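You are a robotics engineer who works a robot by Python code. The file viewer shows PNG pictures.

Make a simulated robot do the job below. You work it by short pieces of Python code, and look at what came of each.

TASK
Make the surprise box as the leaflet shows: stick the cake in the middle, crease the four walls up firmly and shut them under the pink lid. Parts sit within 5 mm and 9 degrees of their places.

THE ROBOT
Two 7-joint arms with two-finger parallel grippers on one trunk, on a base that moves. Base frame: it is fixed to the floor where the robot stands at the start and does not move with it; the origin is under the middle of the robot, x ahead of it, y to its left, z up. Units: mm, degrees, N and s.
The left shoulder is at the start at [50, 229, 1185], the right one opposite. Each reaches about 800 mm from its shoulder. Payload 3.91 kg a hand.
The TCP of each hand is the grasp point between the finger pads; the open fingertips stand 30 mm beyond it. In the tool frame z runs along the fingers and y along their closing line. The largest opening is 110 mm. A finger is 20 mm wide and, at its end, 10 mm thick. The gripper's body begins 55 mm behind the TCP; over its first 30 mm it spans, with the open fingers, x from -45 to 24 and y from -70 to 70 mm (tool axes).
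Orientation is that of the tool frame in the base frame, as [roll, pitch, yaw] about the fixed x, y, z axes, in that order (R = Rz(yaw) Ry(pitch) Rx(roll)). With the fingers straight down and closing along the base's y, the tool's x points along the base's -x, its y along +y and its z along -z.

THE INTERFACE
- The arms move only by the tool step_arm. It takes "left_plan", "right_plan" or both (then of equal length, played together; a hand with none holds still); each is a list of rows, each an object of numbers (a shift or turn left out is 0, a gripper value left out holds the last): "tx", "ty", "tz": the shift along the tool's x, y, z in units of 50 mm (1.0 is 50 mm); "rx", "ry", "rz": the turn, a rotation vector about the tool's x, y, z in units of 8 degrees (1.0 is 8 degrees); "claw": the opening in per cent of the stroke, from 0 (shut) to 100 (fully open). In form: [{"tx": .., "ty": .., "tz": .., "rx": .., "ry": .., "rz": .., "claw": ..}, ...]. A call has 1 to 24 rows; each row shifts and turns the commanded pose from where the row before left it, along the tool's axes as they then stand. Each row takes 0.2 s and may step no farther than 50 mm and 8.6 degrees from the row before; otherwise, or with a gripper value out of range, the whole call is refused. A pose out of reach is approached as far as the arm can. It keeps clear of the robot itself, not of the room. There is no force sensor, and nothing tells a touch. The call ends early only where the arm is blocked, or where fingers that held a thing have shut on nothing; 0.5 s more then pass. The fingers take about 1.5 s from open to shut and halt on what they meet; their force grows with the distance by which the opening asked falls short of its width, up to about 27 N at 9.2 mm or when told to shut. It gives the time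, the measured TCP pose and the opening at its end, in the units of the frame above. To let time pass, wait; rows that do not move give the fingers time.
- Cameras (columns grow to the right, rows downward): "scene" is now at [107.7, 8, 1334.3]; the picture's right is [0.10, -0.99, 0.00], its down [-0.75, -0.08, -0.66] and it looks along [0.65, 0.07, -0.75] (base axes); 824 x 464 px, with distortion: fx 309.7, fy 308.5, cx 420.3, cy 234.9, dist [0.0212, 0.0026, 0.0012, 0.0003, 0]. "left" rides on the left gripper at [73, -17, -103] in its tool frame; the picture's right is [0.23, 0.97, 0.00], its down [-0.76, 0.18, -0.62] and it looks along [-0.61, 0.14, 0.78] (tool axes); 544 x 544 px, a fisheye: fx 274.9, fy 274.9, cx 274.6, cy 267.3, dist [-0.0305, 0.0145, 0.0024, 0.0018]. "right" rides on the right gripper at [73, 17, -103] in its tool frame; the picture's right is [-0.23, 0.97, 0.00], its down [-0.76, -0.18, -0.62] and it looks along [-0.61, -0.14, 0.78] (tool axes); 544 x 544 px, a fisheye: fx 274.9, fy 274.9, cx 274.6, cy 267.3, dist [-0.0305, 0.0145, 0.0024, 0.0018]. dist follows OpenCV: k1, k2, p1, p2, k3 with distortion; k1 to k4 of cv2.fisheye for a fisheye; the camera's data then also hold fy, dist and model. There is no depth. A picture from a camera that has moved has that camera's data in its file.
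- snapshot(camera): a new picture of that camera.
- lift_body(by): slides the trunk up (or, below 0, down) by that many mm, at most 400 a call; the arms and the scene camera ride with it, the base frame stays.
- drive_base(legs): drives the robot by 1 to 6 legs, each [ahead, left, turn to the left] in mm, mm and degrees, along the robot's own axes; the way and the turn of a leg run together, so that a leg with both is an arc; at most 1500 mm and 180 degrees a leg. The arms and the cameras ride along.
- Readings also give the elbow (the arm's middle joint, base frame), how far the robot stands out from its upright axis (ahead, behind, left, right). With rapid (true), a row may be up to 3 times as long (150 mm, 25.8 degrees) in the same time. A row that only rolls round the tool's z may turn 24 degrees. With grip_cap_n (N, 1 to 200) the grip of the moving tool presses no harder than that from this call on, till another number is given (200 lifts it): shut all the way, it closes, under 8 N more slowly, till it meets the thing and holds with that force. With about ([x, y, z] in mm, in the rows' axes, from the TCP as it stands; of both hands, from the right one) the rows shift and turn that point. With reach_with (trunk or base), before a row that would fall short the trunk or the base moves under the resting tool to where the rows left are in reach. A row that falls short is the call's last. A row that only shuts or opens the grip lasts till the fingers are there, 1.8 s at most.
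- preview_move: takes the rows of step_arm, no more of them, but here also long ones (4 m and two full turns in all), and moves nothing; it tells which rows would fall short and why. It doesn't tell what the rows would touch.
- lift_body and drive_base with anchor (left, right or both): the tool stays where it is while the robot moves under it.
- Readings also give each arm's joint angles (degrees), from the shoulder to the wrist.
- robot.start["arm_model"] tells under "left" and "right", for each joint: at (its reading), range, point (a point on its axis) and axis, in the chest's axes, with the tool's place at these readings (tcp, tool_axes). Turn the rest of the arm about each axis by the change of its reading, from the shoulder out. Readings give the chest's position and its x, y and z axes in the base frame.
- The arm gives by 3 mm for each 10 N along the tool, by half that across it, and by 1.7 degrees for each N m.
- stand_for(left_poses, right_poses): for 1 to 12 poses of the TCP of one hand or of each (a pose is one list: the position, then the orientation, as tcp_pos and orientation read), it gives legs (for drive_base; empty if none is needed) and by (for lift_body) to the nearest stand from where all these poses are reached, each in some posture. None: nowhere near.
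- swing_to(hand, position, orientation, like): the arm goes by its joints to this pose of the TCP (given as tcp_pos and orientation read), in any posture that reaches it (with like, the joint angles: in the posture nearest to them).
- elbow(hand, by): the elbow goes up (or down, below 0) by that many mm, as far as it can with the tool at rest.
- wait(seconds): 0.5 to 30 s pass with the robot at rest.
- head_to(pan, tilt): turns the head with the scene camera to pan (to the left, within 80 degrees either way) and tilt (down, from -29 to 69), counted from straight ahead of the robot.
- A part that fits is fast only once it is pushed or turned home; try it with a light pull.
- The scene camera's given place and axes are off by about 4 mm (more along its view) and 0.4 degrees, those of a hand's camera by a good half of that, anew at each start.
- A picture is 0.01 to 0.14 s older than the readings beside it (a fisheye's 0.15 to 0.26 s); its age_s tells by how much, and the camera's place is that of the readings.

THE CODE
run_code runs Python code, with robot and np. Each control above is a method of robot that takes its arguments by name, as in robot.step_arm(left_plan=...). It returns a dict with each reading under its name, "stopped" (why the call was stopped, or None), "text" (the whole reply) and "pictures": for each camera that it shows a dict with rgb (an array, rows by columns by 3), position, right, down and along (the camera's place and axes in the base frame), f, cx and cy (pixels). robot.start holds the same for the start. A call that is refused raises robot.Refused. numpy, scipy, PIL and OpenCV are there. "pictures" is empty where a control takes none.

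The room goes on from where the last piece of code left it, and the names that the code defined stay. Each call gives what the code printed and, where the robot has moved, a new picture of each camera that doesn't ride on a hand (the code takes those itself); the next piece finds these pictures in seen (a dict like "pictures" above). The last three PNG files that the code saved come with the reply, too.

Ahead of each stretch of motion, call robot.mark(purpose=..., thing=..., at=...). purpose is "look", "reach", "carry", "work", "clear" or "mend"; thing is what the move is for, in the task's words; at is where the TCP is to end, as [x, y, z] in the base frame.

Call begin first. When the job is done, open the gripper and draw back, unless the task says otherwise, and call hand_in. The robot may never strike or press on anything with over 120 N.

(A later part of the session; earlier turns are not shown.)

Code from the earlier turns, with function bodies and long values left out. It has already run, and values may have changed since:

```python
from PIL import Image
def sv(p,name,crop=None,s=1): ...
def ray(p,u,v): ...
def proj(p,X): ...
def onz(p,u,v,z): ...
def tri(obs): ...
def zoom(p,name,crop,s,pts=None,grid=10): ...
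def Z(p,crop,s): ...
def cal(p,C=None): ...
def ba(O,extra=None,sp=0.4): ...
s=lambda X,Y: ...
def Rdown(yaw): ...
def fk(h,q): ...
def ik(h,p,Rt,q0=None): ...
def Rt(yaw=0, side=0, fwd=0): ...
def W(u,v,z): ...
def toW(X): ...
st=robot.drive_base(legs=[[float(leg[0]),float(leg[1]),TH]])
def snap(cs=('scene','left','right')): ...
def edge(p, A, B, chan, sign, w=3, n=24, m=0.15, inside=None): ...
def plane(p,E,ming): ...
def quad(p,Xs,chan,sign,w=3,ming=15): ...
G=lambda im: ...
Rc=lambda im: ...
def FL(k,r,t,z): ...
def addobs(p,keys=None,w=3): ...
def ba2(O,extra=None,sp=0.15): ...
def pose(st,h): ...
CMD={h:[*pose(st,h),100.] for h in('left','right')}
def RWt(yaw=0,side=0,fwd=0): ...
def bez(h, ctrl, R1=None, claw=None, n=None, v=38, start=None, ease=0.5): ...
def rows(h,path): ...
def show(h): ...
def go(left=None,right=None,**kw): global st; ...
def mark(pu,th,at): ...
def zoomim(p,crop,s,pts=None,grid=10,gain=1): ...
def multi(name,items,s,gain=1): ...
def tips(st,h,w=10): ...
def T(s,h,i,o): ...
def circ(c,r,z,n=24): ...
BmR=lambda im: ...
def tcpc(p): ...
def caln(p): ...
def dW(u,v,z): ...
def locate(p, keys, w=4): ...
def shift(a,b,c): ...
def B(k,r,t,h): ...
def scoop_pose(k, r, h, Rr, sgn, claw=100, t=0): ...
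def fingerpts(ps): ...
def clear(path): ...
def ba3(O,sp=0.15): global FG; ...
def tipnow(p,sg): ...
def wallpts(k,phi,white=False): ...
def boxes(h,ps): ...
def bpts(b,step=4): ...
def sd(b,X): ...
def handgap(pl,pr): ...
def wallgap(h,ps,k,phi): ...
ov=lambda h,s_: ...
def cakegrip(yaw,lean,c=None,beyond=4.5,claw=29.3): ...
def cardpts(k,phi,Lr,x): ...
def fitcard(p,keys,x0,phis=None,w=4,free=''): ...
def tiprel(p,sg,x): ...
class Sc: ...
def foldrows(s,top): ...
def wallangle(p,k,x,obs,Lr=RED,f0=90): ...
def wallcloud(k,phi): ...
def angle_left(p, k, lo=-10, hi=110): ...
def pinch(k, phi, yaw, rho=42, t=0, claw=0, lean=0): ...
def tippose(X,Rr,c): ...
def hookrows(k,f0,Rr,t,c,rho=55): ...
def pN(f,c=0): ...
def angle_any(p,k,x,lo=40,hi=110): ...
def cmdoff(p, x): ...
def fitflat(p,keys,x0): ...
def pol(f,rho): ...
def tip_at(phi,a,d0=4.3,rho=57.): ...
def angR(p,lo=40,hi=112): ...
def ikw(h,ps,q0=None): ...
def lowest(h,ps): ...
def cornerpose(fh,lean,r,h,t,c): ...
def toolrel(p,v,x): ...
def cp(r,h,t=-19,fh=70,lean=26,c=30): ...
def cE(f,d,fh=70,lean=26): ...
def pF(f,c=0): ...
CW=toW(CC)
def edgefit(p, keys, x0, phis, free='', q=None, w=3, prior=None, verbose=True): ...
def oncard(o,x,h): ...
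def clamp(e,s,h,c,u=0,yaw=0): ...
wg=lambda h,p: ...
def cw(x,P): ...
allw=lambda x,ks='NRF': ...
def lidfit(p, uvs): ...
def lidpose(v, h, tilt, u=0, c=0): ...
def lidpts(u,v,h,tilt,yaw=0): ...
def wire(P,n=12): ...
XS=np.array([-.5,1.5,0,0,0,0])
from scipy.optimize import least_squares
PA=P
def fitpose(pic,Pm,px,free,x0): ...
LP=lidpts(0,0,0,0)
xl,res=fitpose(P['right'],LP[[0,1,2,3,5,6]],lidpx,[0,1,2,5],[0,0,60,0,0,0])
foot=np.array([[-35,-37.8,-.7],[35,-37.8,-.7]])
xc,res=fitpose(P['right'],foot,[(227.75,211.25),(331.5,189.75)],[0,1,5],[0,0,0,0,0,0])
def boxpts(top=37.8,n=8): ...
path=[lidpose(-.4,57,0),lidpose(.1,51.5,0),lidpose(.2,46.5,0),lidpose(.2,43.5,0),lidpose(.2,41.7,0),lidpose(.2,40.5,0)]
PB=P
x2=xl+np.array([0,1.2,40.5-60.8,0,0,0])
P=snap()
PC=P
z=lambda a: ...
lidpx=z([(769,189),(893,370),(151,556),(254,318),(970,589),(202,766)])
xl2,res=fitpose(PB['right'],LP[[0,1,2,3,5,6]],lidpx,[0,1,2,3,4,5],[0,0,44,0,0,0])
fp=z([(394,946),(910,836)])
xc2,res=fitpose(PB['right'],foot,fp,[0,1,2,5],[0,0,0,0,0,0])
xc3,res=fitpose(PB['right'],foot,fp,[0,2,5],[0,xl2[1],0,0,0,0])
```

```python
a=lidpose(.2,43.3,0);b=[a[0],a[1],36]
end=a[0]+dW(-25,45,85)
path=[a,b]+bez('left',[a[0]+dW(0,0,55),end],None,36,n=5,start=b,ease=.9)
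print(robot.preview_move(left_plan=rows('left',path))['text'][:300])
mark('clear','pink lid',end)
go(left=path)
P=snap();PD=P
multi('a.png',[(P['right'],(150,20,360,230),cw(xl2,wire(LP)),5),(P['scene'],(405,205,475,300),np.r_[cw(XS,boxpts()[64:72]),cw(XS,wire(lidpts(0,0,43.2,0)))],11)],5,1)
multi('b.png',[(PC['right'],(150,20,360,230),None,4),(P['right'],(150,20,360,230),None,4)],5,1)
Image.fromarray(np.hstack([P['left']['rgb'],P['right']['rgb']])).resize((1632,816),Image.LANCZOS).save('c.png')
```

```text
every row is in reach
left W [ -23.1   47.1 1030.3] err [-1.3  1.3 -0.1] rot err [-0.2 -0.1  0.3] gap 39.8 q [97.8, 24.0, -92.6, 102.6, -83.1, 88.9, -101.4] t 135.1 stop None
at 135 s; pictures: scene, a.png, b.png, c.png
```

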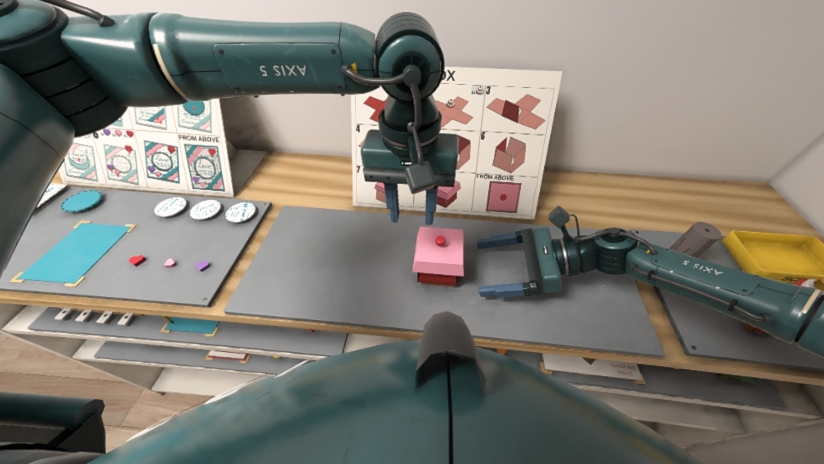

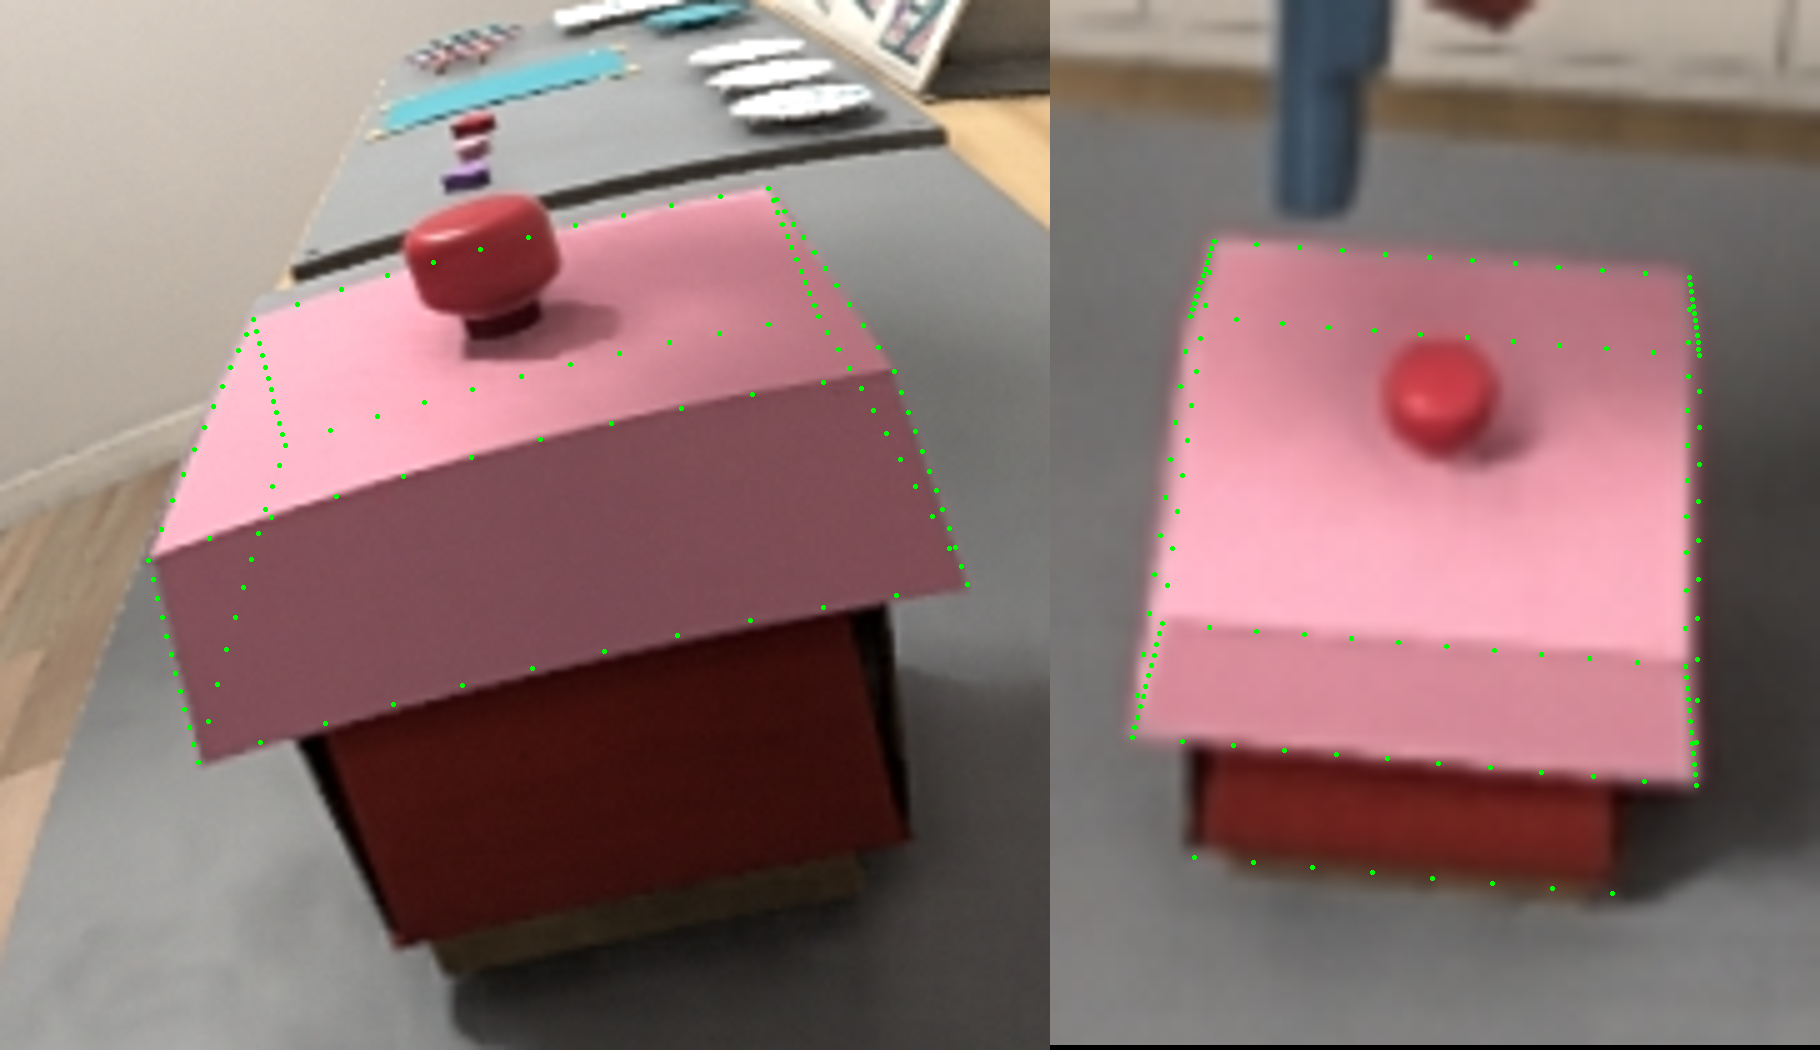

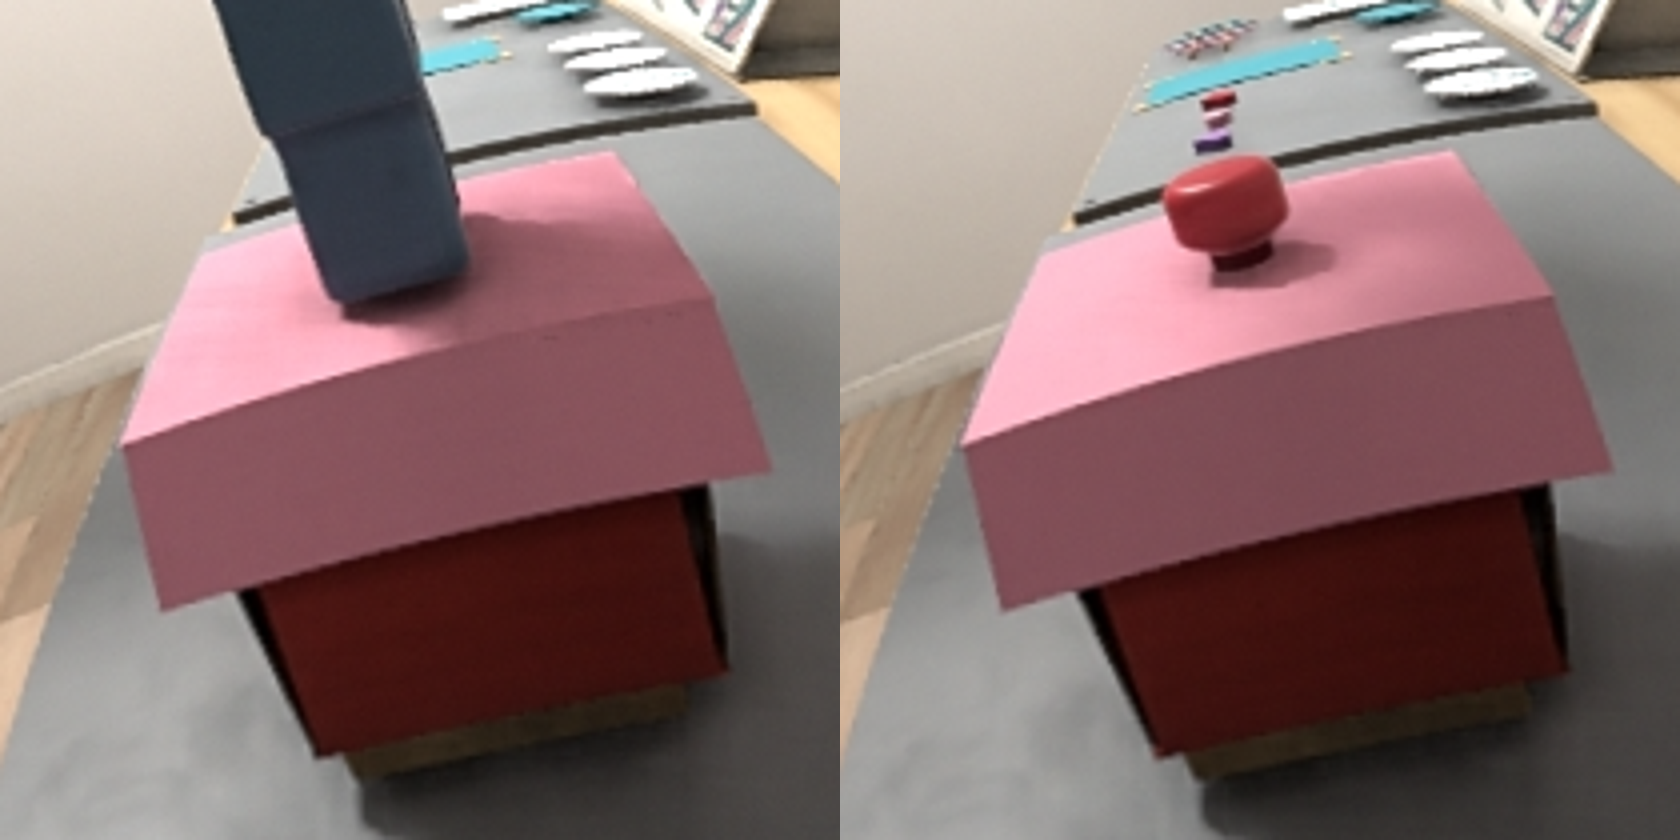

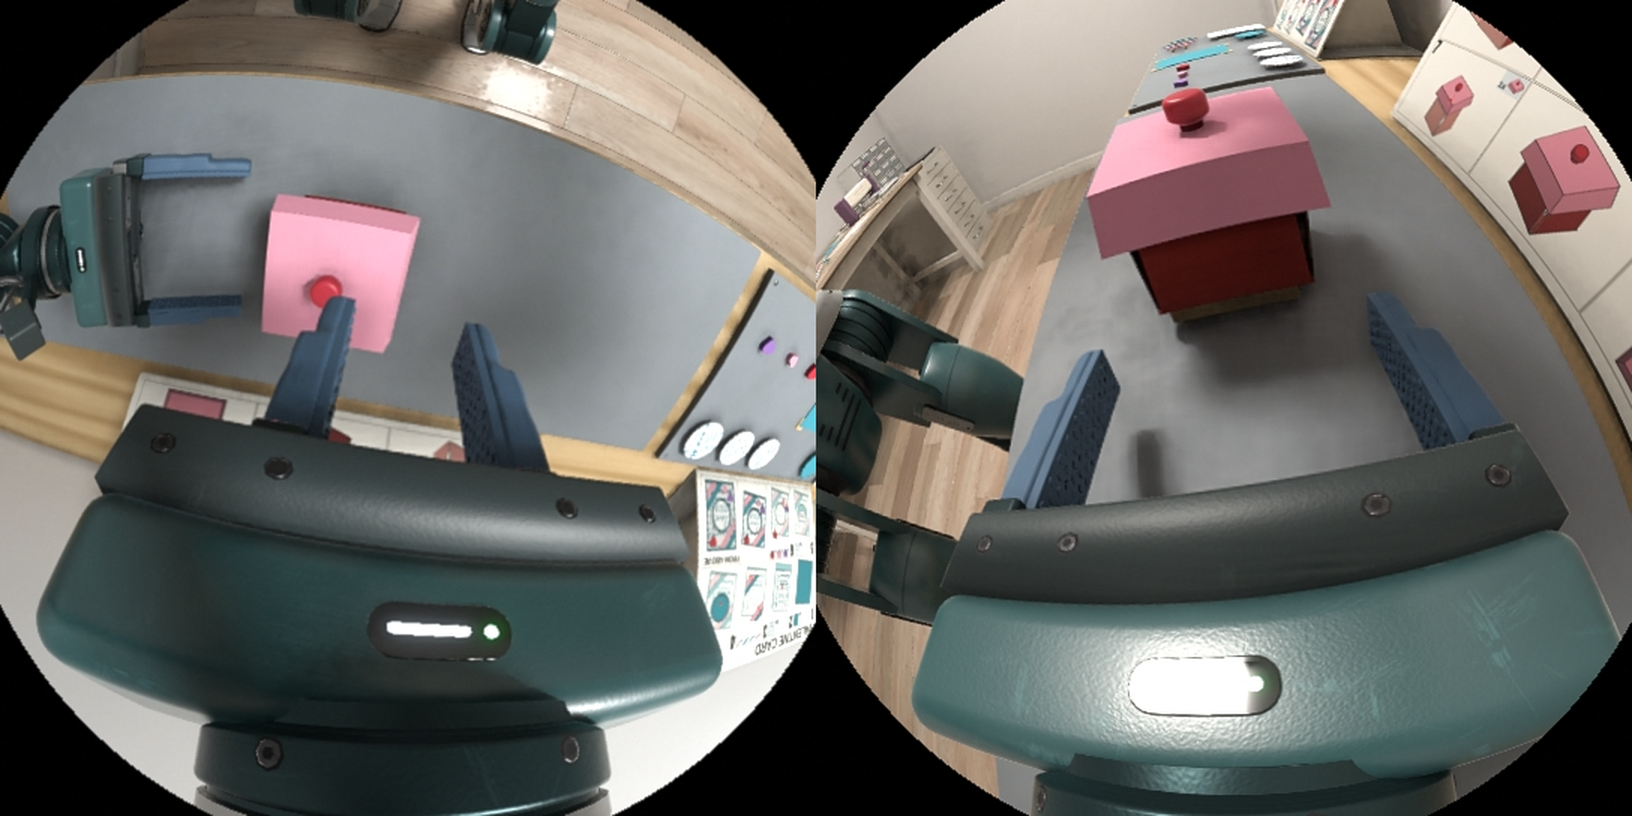

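```python
print('elbow',toW(np.array(st['right_elbow']))-CW)
p0,R0,c0=CMD['right'];end=p0+dW(-10,-50,65)
path=bez('right',[end],None,c0,n=4,ease=.9)
print(robot.preview_move(right_plan=rows('right',path))['text'][:300])
mark('clear','surprise box',end)
go(right=path)
print('elbow',toW(np.array(st['right_elbow']))-CW)
st=robot.wait(seconds=2)
P=snap();PE=P
multi('a.png',[(Q['scene'],(405,205,475,300),np.r_[cw(XS,boxpts()[64:72]),cw(XS,LP)],9) for Q in(PD,PE)],5,1)
Image.fromarray(np.hstack([P['left']['rgb'],P['right']['rgb']])).resize((1632,816),Image.LANCZOS).save('b.png')
import cv2
for c,(x0,y0,x1,y1) in(('scene',(410,222,468,280)),('left',(170,122,285,190))):
    g=[np.float32(Q[c]['rgb'][y0:y1,x0:x1,0])-np.float32(Q[c]['rgb'][y0:y1,x0:x1,1]) for Q in(PD,PE)]
    print(c,cv2.phaseCorrelate(g[0],g[1]))
Image.fromarray(np.vstack([robot.start['pictures']['scene']['rgb'],P['scene']['rgb']])).resize((1236,1392),Image.LANCZOS).save('c.png')
```

```text
elbow [-217.64 -446.3   210.27]
every row is in reach
right W [  -7.3 -152.2  934.4] err [-0.5 -1.3  1.3] rot err [-0.2 -0.1  0. ] gap 96.7 q [57.8, 59.8, -81.2, 95.6, -30.3, 49.9, -96.1] t 136.2 stop None
elbow [-248.77 -484.35  251.47]
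scene ((-0.09384067378314853, 0.045084310377919934), 1.0233536145422193)
left ((-3.8259132355300025, -0.003084178118186287), 0.9955603970421685)
at 138 s; pictures: scene, a.png, b.png, c.png
```

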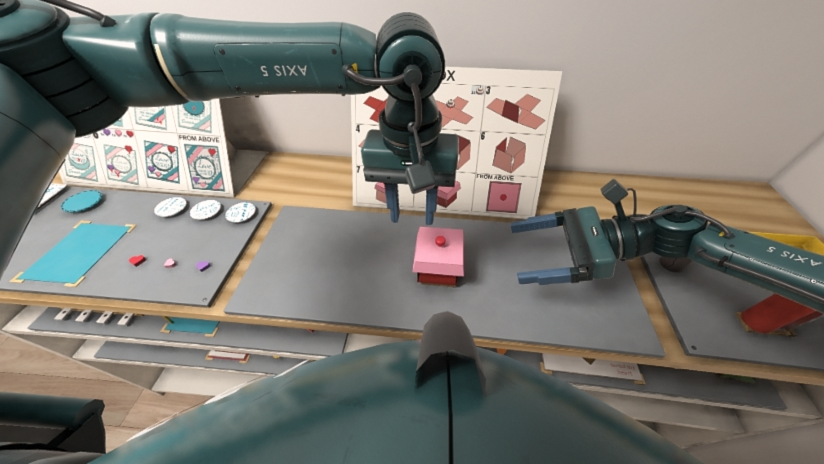

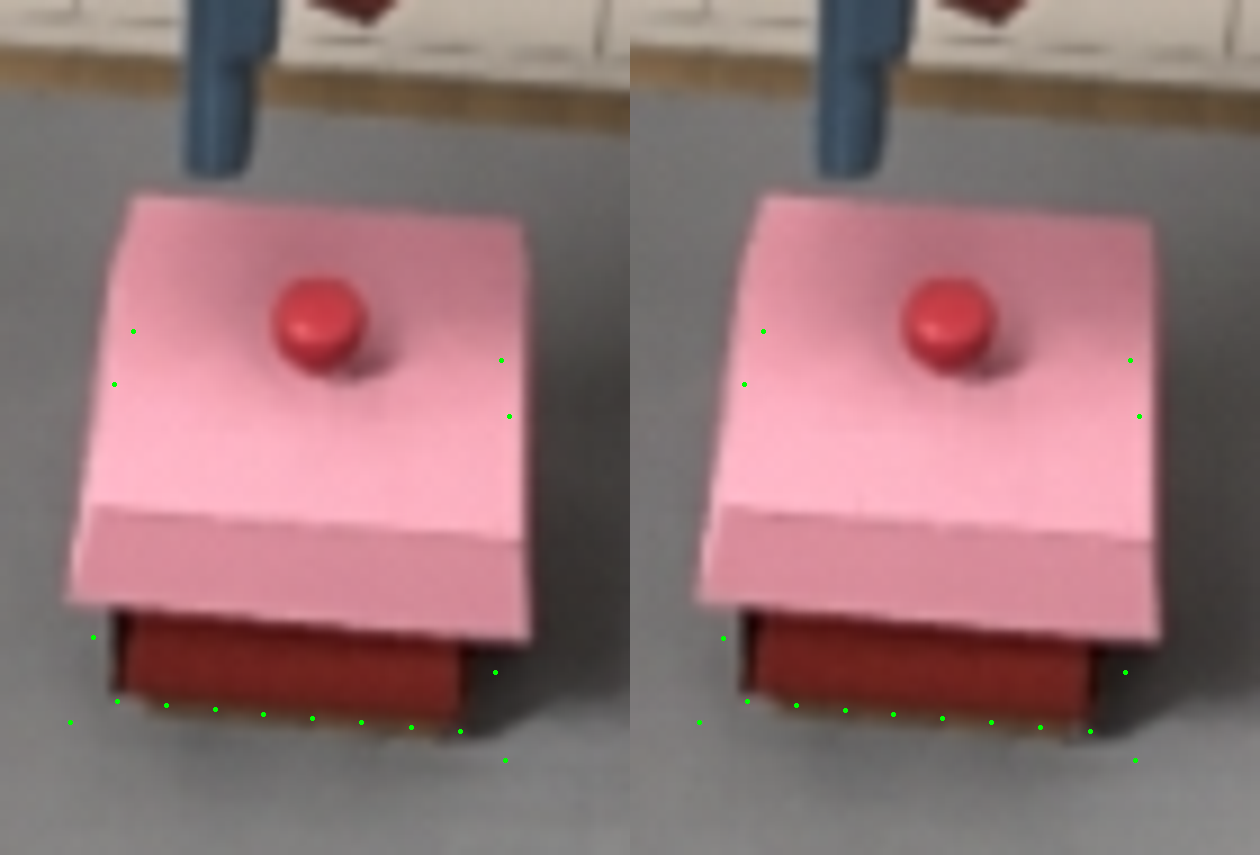

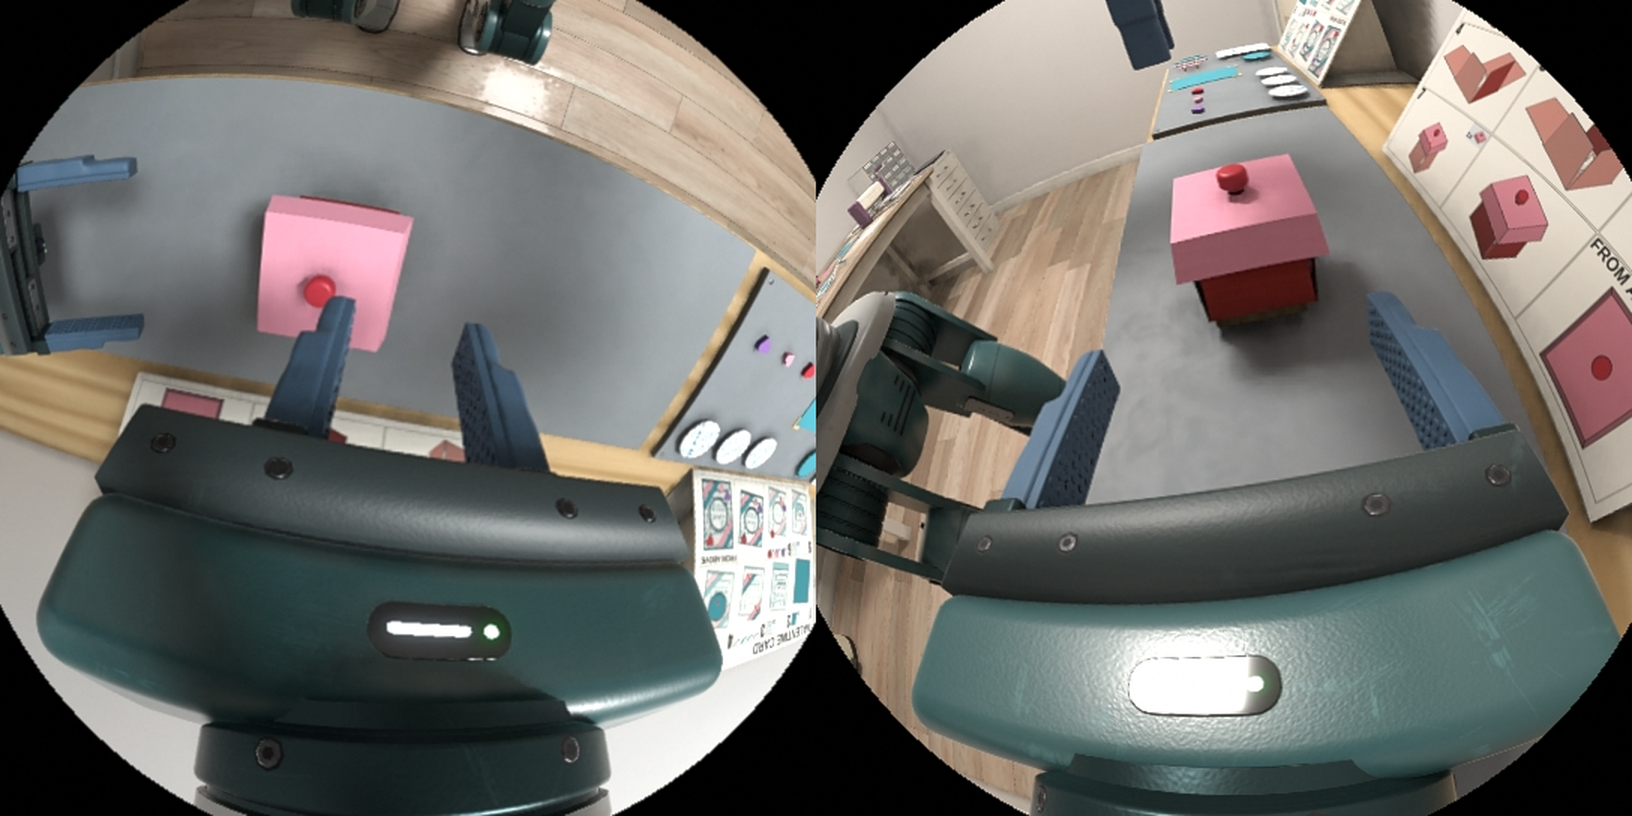

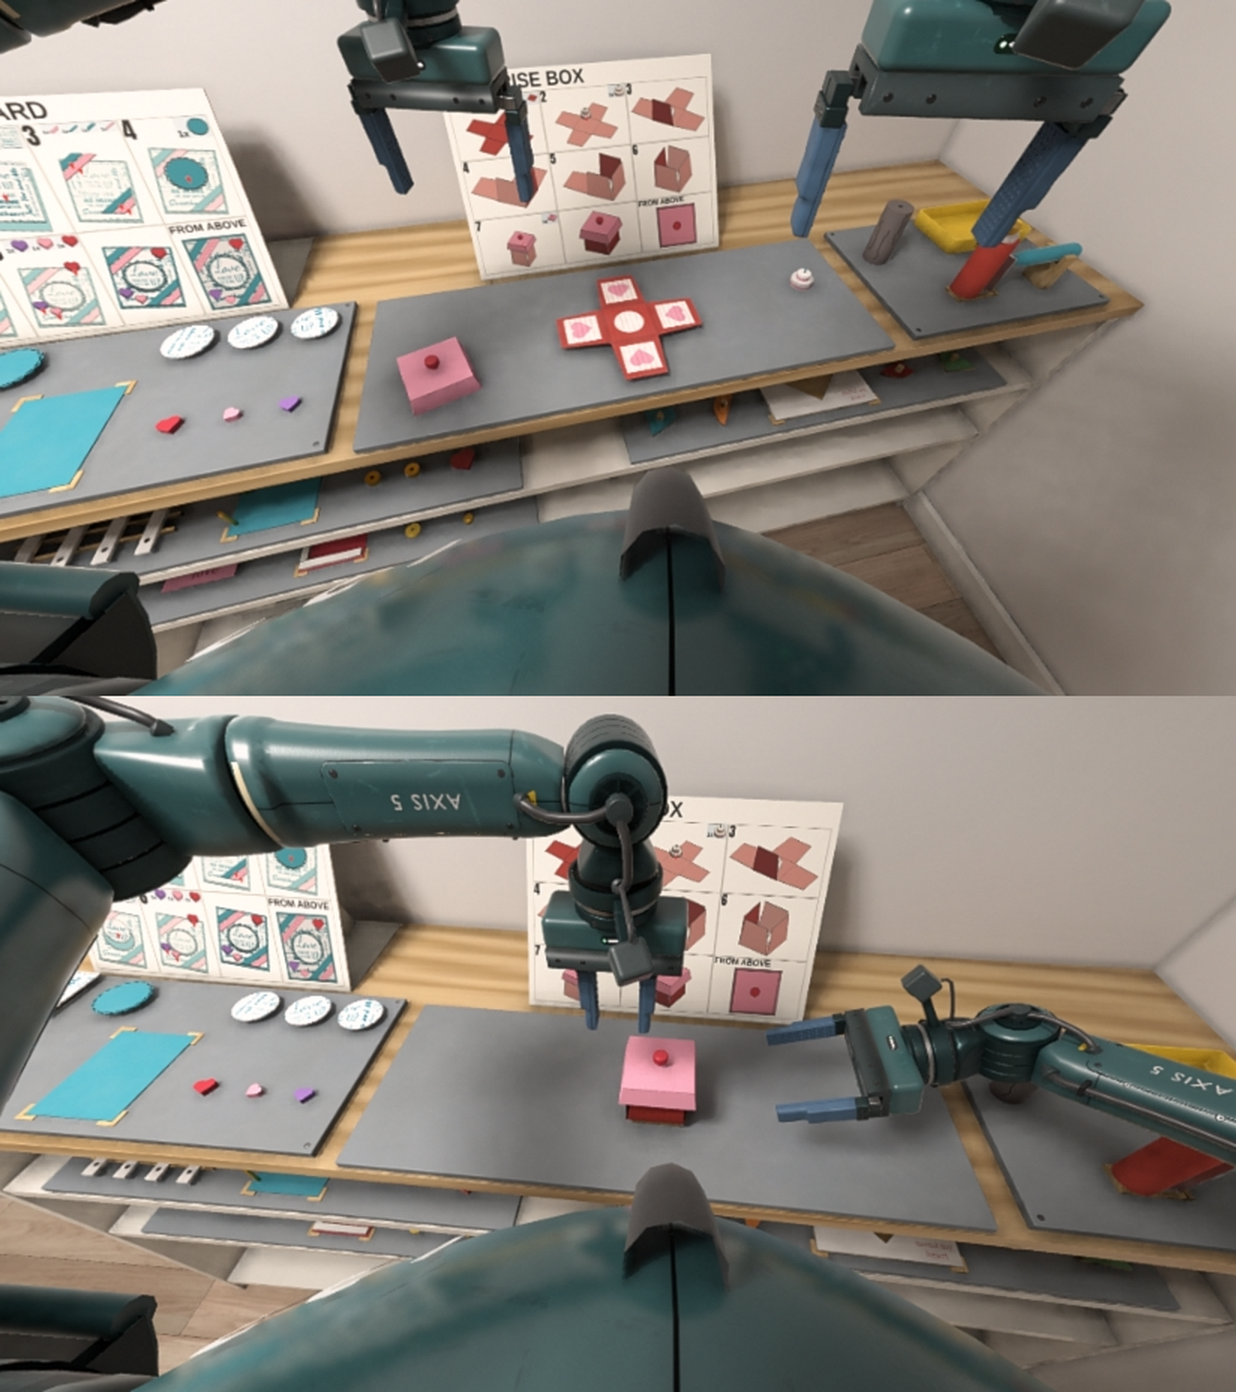

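Request:
hand_in()

```text
Handed in.
```

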